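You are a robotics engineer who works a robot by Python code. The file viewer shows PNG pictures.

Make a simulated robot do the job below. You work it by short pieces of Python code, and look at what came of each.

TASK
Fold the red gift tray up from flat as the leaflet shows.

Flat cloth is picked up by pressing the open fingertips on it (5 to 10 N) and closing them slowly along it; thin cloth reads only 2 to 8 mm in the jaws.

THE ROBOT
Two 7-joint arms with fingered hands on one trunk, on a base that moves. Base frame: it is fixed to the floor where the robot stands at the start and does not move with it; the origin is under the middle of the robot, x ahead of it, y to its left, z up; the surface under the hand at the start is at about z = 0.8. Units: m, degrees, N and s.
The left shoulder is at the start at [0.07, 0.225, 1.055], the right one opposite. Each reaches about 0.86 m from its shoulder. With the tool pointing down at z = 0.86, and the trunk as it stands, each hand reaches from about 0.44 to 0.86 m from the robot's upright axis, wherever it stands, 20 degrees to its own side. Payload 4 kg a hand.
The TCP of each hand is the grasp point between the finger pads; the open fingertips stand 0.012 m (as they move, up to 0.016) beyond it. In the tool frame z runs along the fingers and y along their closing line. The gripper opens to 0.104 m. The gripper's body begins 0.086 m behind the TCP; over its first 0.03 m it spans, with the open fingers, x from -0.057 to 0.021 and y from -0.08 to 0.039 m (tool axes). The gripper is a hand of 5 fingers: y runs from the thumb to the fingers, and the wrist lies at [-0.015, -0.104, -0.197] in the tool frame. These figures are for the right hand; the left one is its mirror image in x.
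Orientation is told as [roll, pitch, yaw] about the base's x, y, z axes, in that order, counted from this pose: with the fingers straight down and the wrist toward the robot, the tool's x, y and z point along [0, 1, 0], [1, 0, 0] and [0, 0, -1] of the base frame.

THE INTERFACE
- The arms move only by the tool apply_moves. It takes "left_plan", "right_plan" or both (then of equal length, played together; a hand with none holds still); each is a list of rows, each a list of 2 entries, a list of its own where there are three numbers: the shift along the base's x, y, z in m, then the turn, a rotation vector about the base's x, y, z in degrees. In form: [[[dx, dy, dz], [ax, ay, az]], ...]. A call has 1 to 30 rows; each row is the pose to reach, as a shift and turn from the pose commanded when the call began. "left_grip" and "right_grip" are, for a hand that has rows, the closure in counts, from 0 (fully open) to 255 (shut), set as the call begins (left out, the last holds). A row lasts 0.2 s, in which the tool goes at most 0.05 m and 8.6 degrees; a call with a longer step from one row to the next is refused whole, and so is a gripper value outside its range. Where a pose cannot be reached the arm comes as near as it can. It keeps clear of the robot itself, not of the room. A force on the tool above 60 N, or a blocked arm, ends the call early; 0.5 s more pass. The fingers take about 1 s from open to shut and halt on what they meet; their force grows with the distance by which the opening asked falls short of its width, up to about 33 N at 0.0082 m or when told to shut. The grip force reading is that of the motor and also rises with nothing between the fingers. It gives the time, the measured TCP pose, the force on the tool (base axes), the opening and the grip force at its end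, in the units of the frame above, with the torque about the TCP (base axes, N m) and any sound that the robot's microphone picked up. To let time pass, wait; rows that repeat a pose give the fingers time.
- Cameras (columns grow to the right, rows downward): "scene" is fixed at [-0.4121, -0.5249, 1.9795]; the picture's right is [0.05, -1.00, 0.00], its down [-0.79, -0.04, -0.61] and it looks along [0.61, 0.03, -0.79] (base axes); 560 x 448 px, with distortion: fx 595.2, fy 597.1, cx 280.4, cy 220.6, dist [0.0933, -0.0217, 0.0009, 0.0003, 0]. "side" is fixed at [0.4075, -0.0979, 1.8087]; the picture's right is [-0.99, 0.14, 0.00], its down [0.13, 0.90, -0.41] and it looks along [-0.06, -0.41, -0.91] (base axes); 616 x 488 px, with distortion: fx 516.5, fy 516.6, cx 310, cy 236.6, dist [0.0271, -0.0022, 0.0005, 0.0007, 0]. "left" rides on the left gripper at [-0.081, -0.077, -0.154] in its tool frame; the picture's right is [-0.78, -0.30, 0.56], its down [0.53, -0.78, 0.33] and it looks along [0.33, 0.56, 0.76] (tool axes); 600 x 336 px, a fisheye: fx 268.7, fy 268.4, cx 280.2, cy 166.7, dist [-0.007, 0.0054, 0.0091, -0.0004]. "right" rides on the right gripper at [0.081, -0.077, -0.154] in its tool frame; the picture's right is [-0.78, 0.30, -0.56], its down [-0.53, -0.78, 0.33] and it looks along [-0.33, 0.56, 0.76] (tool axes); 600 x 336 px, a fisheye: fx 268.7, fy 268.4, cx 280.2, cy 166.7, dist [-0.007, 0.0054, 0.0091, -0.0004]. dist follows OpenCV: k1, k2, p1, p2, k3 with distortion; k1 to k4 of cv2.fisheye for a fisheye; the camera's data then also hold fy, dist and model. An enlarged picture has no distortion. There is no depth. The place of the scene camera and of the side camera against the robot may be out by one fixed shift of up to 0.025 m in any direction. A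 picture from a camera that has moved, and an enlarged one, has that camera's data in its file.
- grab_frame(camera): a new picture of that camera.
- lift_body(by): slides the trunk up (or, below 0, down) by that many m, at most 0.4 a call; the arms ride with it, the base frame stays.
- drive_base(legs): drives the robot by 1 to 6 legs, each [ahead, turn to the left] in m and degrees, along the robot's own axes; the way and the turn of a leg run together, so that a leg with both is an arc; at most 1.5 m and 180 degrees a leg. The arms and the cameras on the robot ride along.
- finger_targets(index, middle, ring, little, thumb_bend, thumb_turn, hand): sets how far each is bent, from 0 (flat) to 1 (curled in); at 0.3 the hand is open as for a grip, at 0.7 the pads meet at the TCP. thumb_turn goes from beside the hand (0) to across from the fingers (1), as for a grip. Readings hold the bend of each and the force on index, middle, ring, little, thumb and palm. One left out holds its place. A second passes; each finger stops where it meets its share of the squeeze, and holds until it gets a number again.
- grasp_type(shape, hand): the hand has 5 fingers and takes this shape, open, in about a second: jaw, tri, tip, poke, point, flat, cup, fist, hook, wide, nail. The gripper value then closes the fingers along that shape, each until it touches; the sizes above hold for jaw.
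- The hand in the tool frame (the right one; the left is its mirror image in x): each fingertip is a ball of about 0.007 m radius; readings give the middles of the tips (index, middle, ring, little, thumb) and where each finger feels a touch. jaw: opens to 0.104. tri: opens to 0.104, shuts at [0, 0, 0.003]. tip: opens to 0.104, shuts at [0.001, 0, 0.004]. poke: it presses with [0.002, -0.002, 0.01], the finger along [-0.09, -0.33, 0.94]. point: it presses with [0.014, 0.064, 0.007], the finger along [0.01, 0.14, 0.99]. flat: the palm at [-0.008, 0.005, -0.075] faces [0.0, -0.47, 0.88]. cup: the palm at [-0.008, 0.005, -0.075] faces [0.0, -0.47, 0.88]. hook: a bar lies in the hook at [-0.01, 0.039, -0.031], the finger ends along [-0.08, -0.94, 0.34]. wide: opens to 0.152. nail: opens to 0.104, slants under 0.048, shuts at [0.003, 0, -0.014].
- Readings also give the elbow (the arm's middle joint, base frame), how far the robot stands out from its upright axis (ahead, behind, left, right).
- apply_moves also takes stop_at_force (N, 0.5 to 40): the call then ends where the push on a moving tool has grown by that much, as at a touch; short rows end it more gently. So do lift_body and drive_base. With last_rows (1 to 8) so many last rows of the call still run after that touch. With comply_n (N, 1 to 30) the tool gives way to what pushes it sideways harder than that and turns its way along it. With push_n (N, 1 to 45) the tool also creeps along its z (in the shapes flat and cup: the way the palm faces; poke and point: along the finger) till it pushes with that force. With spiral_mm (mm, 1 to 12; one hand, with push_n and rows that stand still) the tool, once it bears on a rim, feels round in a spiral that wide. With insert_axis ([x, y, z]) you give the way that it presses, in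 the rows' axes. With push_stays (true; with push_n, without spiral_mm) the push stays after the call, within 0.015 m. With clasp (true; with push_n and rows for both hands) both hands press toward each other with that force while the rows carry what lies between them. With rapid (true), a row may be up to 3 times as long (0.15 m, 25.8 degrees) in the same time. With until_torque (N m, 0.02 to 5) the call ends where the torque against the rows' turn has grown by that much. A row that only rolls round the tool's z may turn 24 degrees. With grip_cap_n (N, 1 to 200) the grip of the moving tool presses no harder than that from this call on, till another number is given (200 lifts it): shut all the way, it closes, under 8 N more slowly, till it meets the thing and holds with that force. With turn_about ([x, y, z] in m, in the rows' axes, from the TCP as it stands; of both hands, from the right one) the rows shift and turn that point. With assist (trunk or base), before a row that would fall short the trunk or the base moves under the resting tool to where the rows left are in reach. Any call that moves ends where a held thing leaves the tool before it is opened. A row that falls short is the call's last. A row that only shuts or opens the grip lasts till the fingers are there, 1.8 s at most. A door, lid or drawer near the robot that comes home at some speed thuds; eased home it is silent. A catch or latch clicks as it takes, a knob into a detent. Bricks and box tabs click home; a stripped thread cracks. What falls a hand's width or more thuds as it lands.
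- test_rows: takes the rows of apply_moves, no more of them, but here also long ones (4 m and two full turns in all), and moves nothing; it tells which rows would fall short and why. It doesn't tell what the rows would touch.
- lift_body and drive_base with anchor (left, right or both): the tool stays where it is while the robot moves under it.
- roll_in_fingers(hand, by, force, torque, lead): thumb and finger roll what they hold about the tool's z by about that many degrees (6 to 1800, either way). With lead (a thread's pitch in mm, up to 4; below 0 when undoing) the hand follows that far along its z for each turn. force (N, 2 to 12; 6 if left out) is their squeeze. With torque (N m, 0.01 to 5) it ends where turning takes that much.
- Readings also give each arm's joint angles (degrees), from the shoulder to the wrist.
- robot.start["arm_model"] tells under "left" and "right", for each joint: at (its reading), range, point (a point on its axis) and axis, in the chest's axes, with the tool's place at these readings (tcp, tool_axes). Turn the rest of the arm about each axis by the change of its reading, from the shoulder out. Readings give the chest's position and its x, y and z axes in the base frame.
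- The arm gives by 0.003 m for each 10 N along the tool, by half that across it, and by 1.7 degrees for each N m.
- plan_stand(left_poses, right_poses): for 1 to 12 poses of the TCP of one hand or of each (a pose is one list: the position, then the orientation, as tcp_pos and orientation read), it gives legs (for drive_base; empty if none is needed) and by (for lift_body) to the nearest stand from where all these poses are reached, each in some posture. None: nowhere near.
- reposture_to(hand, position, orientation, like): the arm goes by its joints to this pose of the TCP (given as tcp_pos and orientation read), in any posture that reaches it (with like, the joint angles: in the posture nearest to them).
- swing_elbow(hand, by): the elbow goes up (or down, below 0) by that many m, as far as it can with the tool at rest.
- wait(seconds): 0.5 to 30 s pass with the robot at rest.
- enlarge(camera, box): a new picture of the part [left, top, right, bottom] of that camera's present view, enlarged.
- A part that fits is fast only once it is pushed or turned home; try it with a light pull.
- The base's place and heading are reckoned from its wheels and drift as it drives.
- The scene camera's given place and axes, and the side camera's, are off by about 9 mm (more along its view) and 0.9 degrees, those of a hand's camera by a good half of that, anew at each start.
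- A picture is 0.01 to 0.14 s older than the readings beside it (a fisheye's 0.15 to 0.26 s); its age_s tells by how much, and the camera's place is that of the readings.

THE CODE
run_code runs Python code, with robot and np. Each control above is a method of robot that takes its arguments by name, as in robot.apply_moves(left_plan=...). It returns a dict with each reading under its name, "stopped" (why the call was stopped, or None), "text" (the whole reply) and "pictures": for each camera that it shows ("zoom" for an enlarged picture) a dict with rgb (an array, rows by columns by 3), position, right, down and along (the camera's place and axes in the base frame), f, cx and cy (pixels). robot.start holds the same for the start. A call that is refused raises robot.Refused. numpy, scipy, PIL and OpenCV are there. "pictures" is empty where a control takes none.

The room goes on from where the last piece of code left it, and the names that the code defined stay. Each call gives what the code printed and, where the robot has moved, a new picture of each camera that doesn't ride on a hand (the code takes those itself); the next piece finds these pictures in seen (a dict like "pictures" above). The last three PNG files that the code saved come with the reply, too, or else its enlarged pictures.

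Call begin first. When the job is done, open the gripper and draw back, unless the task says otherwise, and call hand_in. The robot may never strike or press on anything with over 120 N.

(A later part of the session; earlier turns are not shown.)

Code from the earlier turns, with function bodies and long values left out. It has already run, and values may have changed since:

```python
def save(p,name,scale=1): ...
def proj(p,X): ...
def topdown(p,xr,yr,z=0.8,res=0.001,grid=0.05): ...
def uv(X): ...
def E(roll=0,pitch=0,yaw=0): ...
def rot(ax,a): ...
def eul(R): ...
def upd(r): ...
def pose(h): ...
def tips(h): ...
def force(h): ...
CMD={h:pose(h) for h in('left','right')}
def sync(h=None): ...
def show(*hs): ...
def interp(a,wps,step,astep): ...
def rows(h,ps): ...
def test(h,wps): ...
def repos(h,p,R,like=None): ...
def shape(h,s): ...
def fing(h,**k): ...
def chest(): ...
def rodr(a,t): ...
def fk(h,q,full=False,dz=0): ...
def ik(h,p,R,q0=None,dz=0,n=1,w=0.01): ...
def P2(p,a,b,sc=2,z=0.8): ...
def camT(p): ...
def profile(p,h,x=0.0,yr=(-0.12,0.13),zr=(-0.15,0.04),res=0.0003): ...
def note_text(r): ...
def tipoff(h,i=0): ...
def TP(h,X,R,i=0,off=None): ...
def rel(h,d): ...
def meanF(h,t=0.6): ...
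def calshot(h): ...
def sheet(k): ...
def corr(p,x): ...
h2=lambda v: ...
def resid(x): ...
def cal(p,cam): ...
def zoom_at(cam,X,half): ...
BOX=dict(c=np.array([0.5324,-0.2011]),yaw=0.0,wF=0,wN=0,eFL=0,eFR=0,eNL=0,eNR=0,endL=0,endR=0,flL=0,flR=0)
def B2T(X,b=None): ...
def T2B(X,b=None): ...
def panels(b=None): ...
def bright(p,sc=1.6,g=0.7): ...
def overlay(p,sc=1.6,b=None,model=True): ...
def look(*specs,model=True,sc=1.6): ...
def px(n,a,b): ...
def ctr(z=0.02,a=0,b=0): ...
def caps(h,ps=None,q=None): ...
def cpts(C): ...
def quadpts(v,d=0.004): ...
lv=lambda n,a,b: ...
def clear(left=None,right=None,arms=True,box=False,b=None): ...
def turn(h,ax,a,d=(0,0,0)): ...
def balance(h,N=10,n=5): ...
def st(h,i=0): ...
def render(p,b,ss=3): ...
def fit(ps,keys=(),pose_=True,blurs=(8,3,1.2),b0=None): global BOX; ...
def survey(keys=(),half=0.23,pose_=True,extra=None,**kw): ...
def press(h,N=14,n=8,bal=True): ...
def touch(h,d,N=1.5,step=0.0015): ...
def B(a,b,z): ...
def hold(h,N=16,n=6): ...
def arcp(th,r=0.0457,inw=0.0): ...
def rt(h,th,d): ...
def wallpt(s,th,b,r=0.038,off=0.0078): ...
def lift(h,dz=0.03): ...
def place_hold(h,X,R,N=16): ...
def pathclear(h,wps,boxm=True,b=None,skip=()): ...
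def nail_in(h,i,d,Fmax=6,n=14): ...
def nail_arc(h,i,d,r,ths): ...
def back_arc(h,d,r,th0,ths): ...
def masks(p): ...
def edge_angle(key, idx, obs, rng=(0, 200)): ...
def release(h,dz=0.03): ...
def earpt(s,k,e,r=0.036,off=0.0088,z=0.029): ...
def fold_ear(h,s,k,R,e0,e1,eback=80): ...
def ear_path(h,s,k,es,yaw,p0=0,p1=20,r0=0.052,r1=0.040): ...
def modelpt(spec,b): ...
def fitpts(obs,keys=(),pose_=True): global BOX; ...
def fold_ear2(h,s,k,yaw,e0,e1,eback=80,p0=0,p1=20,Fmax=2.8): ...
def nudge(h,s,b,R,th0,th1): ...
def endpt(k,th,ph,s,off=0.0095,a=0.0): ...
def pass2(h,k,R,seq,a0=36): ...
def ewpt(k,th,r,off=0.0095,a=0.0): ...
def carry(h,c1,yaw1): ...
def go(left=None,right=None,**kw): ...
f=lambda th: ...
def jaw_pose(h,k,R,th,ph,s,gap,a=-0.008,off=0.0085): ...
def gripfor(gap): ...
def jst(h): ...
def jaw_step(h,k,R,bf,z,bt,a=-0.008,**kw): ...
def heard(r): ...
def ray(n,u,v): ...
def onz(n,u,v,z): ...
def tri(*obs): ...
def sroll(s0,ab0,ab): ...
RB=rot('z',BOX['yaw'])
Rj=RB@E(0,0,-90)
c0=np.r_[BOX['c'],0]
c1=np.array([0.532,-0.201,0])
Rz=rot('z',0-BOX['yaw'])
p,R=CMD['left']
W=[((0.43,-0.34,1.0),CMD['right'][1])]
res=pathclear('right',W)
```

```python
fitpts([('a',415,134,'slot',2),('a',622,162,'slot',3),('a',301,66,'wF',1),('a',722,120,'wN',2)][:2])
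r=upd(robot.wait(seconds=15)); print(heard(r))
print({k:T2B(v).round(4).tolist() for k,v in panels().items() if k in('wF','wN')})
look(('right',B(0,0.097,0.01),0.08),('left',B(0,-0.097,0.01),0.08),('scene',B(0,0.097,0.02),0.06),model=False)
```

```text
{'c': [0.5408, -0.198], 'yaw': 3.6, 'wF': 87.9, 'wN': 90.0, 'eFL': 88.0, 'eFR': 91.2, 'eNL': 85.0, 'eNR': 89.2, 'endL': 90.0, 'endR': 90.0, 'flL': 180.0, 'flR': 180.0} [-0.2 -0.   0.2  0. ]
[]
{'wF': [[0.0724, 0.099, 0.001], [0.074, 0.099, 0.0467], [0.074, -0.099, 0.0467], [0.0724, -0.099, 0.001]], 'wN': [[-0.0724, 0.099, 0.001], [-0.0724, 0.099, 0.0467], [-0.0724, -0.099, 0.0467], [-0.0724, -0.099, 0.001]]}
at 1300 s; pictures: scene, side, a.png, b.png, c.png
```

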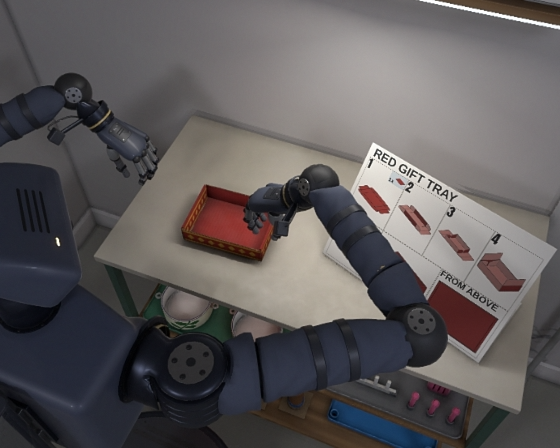

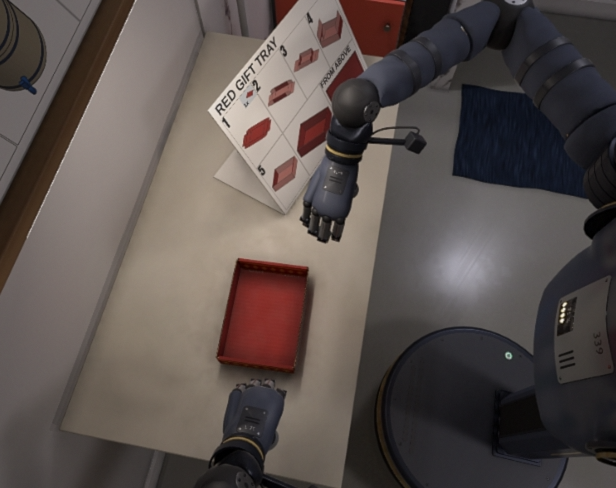

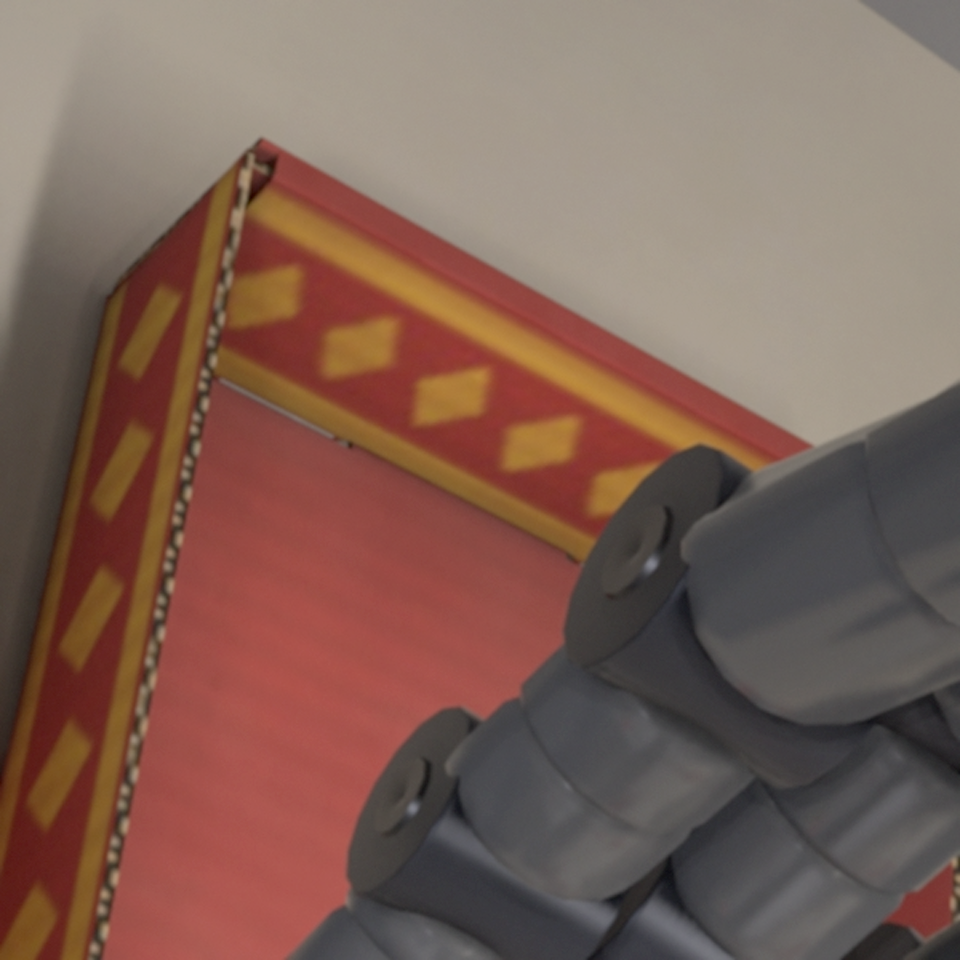

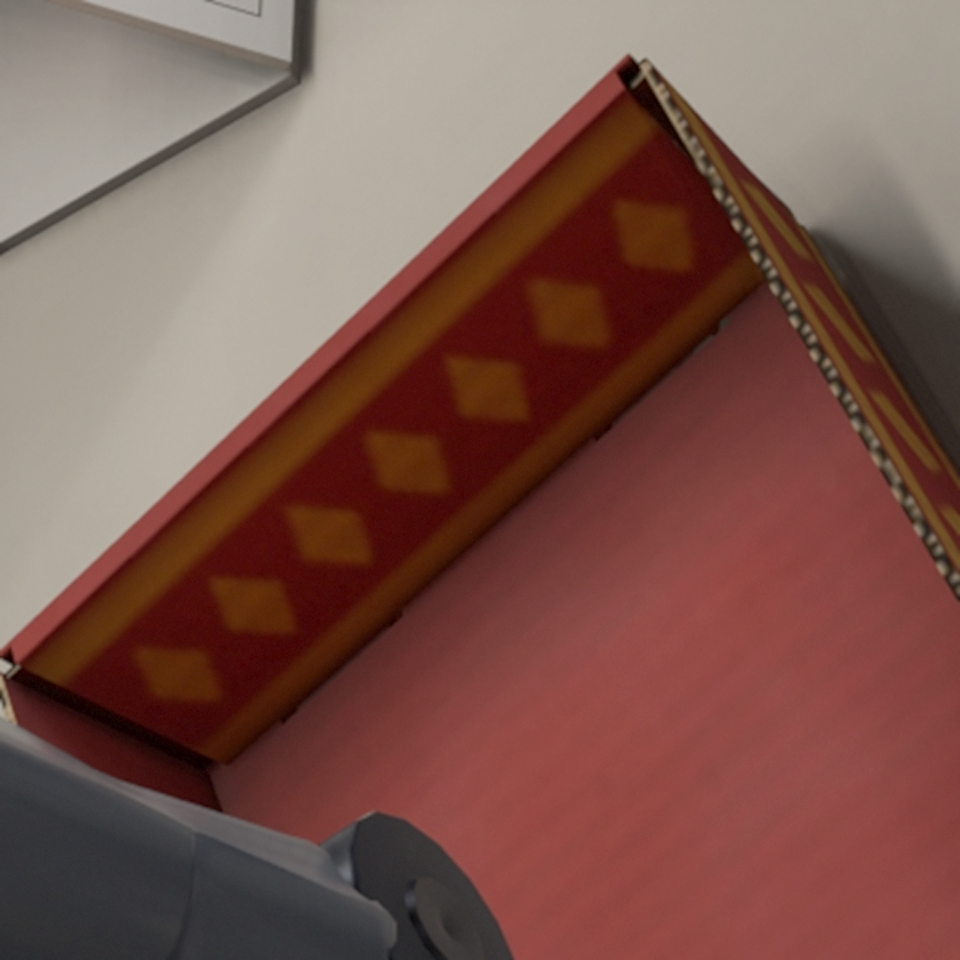

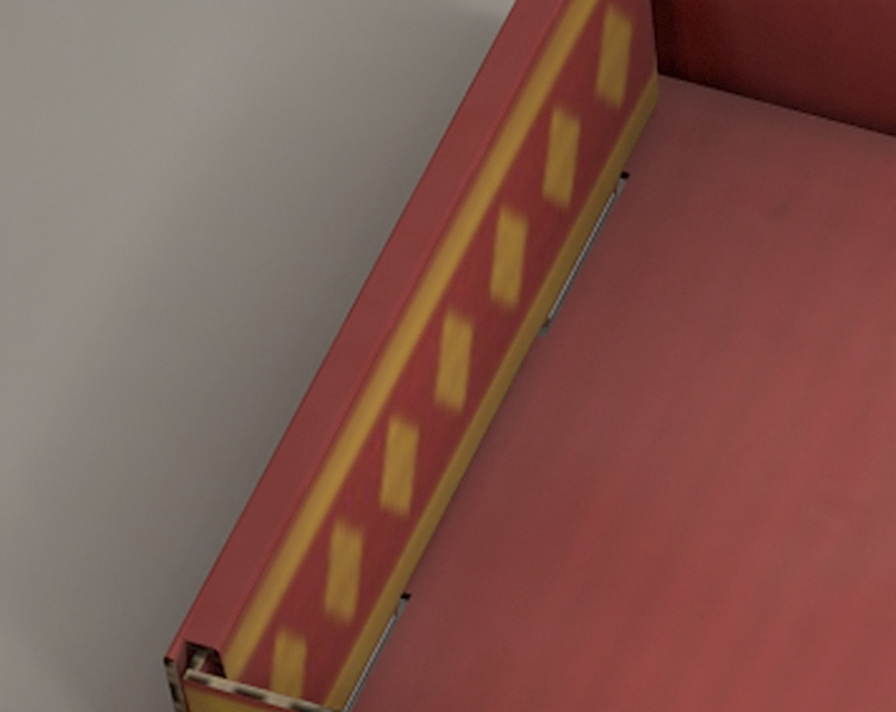

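```python
W=[((0.36,-0.40,1.05),CMD['right'][1])]
res=pathclear('right',W); assert res['leaf'][0]>0.03
test('right',W)
WL=[((0.42,0.06,1.03),CMD['left'][1])]
test('left',WL)
go(left=WL,right=W,left_grip=0,right_grip=0,grip_cap_n=200,step=0.02,hold=3); sync('left'); sync('right')
for i in range(2): r=upd(robot.wait(seconds=30)); print(heard(r))
look(('side',ctr(0.02),0.16),('scene',ctr(0.02),0.14),('scene',B(0,0.097,0.02),0.06),model=False)
```

```text
path right 8 jm 23 {}
right every row is in reach
right fingertips at the last pose, as now bent (base frame): [[0.205, -0.477, 1.046], [0.22, -0.485, 1.046], [0.235, -0.491, 1.05], [0.248, -0.497, 1.062], [0.191, -0.516, 1.047]]
left every row is in reach
left fingertips at the last pose, as now bent (base frame): [[0.403, -0.104, 1.027], [0.419, -0.11, 1.027], [0.434, -0.116, 1.031], [0.448, -0.122, 1.043], [0.422, -0.067, 1.028]]
[]
[]
at 1362 s; pictures: scene, side, a.png, b.png, c.png
```

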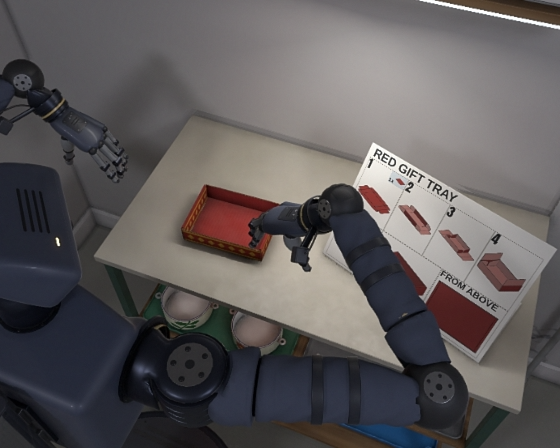

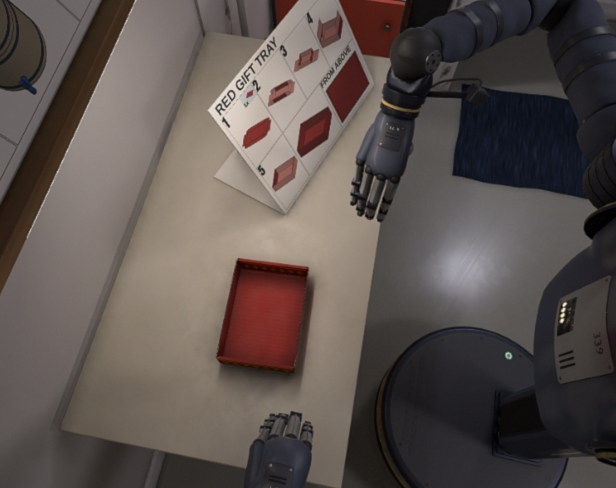

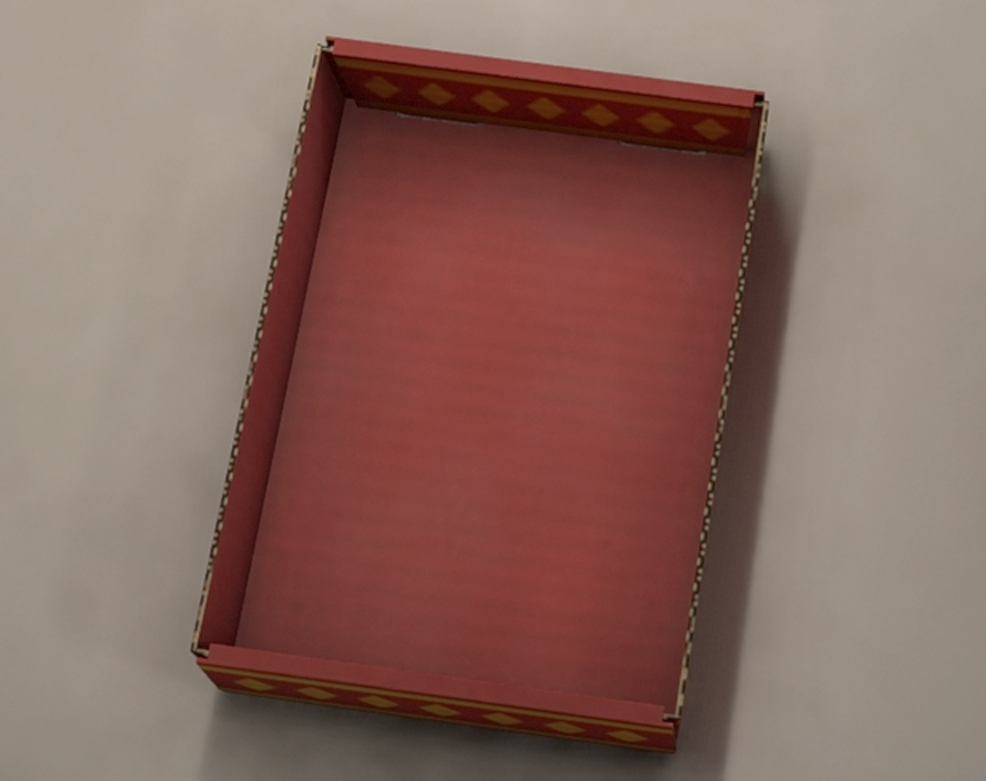

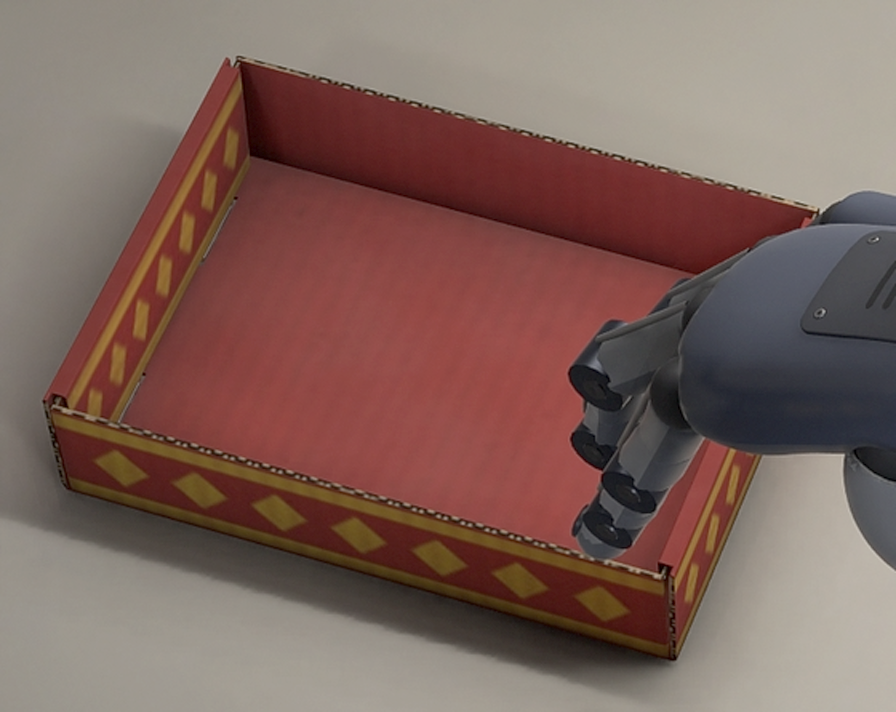

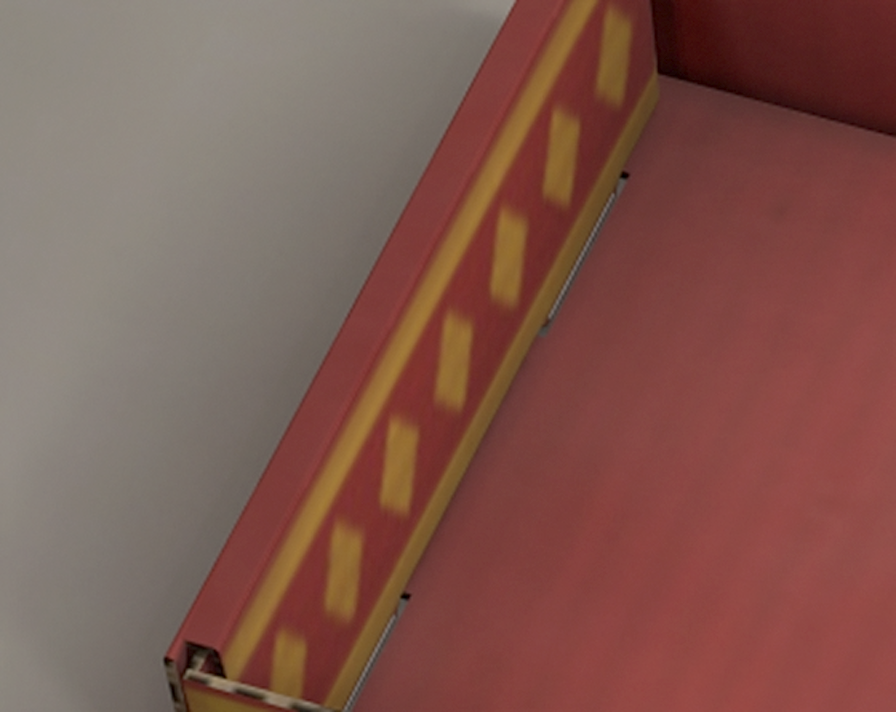

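```python
print('NL top',tri(('a',680,718),('b',53,407)),'NL bot',tri(('a',676,752),('b',68,489)))
print('FL top',tri(('a',195,651),('b',236,59)))
print('NR top',tri(('a',767,103),('b',666,576)))
print('FR top',onz('a',319,46,0.0465))
fitpts([('a',438,118,'slot',2),('a',664,148,'slot',3),('a',195,651,'wF',1),('b',236,59,'wF',1),('a',319,46,'wF',2),('a',680,718,'wN',1),('b',53,407,'wN',1),('a',767,103,'wN',2),('b',666,576,'wN',2),('b',68,489,'wN',0),('b',672,657,'wN',3),('b',500,222,'wF',0,3)],keys=('wF','wN'))
look(('side',B(-0.062,0.095,0.03),0.03),('scene',B(-0.055,0.095,0.025),0.03),('right',B(-0.0,0.097,0.01),0.08),model=False)
```

```text
NL top (array([-0.0753,  0.097 ,  0.0467]), array([0.0006, 0.0006])) NL bot (array([-0.0732,  0.0993, -0.0004]), array([0.0004, 0.0004]))
FL top (array([0.0714, 0.0987, 0.0473]), array([0.0001, 0.0001]))
NR top (array([-0.0727, -0.1008,  0.0465]), array([0.0008, 0.0008]))
FR top [ 0.07396801 -0.09903579  0.0465    ]
{'c': [0.5399, -0.1989], 'yaw': 4.3, 'wF': 88.2, 'wN': 89.3, 'eFL': 88.0, 'eFR': 91.2, 'eNL': 85.0, 'eNR': 89.2, 'endL': 90.0, 'endR': 90.0, 'flL': 180.0, 'flR': 180.0} [ 0.6 -0.5 -1.  -1.4 -0.1  0.6 -0.1 -0.  -0.   0.1 -0.4 -0.2 -0.7  0.1
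 -0.4 -0.6 -0.8  0.3  0.7  0.9 -1.4  0.8  1.2]
at 1362 s; pictures: a.png, b.png, c.png
```

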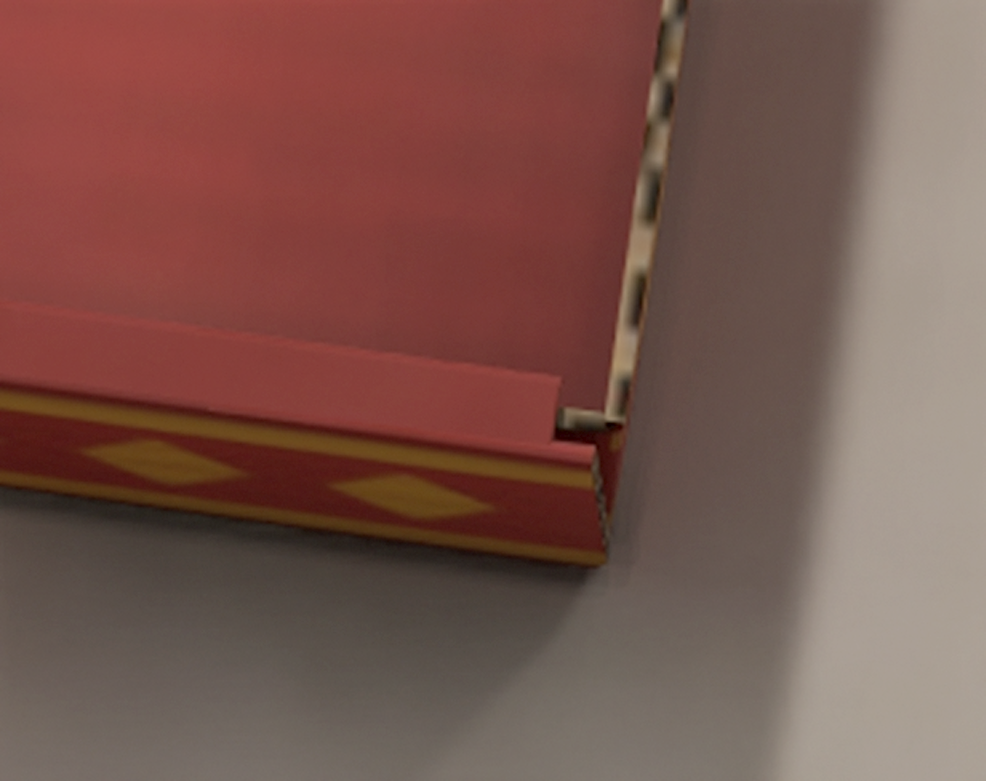

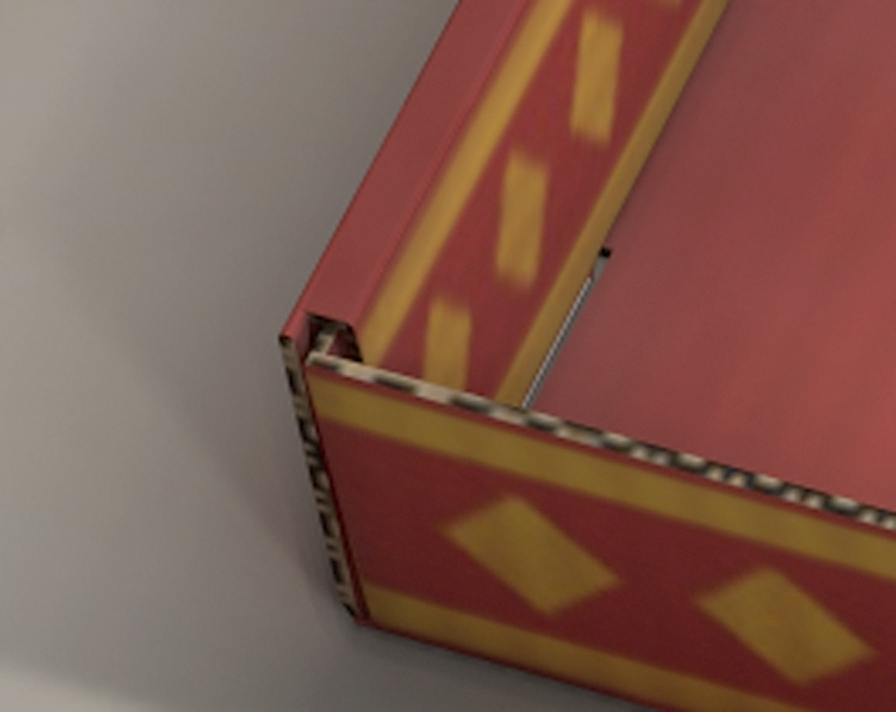

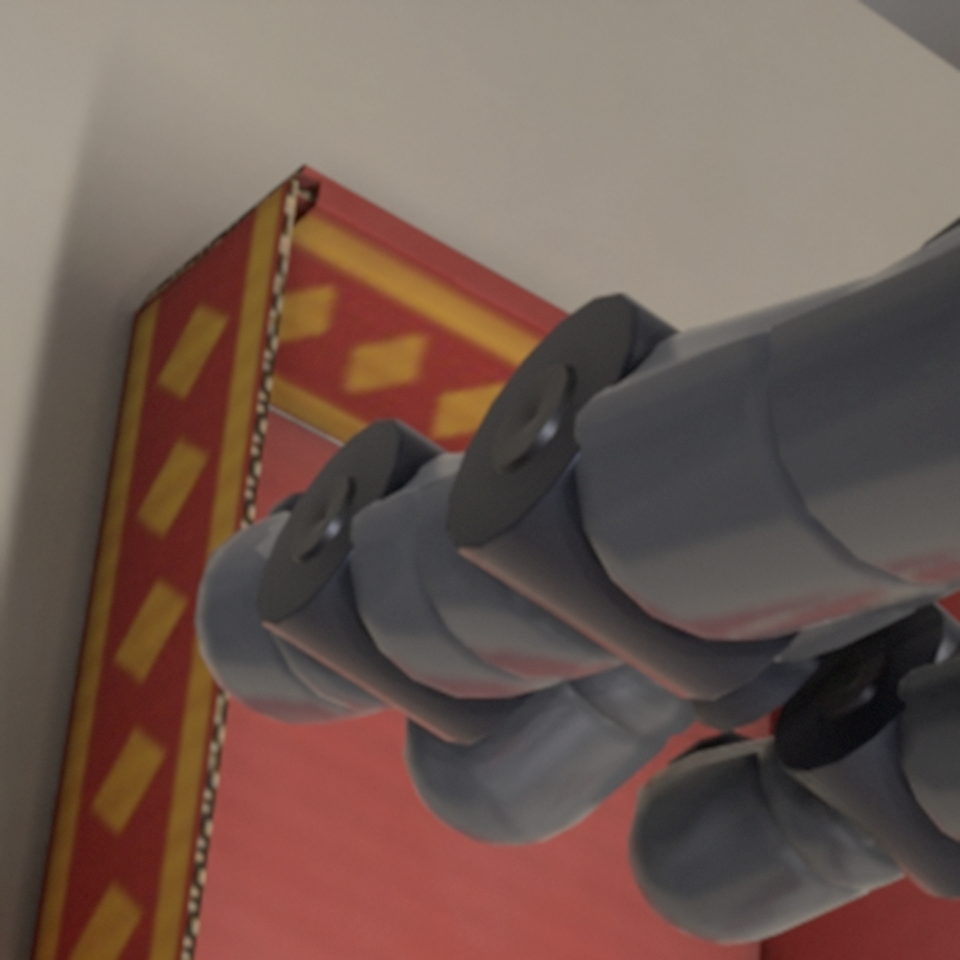

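```python
print('strip inner',tri(('a',559,378),('b',350,324)))
print('strip outer',tri(('a',554,441),('b',308,313)))
print('wall top',tri(('a',595,456),('b',282,337)))
print('bottom',tri(('a',605,565),('b',355,622)))
print('slot corner',onz('b',611,251,0.0015))
for z in (0.0,0.0007,0.0015): print('tab',onz('b',591,279,z))
```

```text
strip inner (array([-0.0683,  0.0964,  0.0472]), array([0., 0.]))
strip outer (array([-0.0684,  0.1008,  0.0471]), array([0.0002, 0.0002]))
wall top (array([-0.0718,  0.1018,  0.0474]), array([0.0001, 0.0001]))
bottom (array([-0.071 ,  0.1014, -0.0005]), array([0.0002, 0.0002]))
slot corner [-0.02284475  0.09454847  0.0015    ]
tab [-0.02567685  0.09566015  0.        ]
tab [-0.02612888  0.09538087  0.0007    ]
tab [-0.02664547  0.09506168  0.0015    ]
at 1362 s; pictures: none, as the robot has not moved
```

Request:
hand_in()

```text
Handed in.
```

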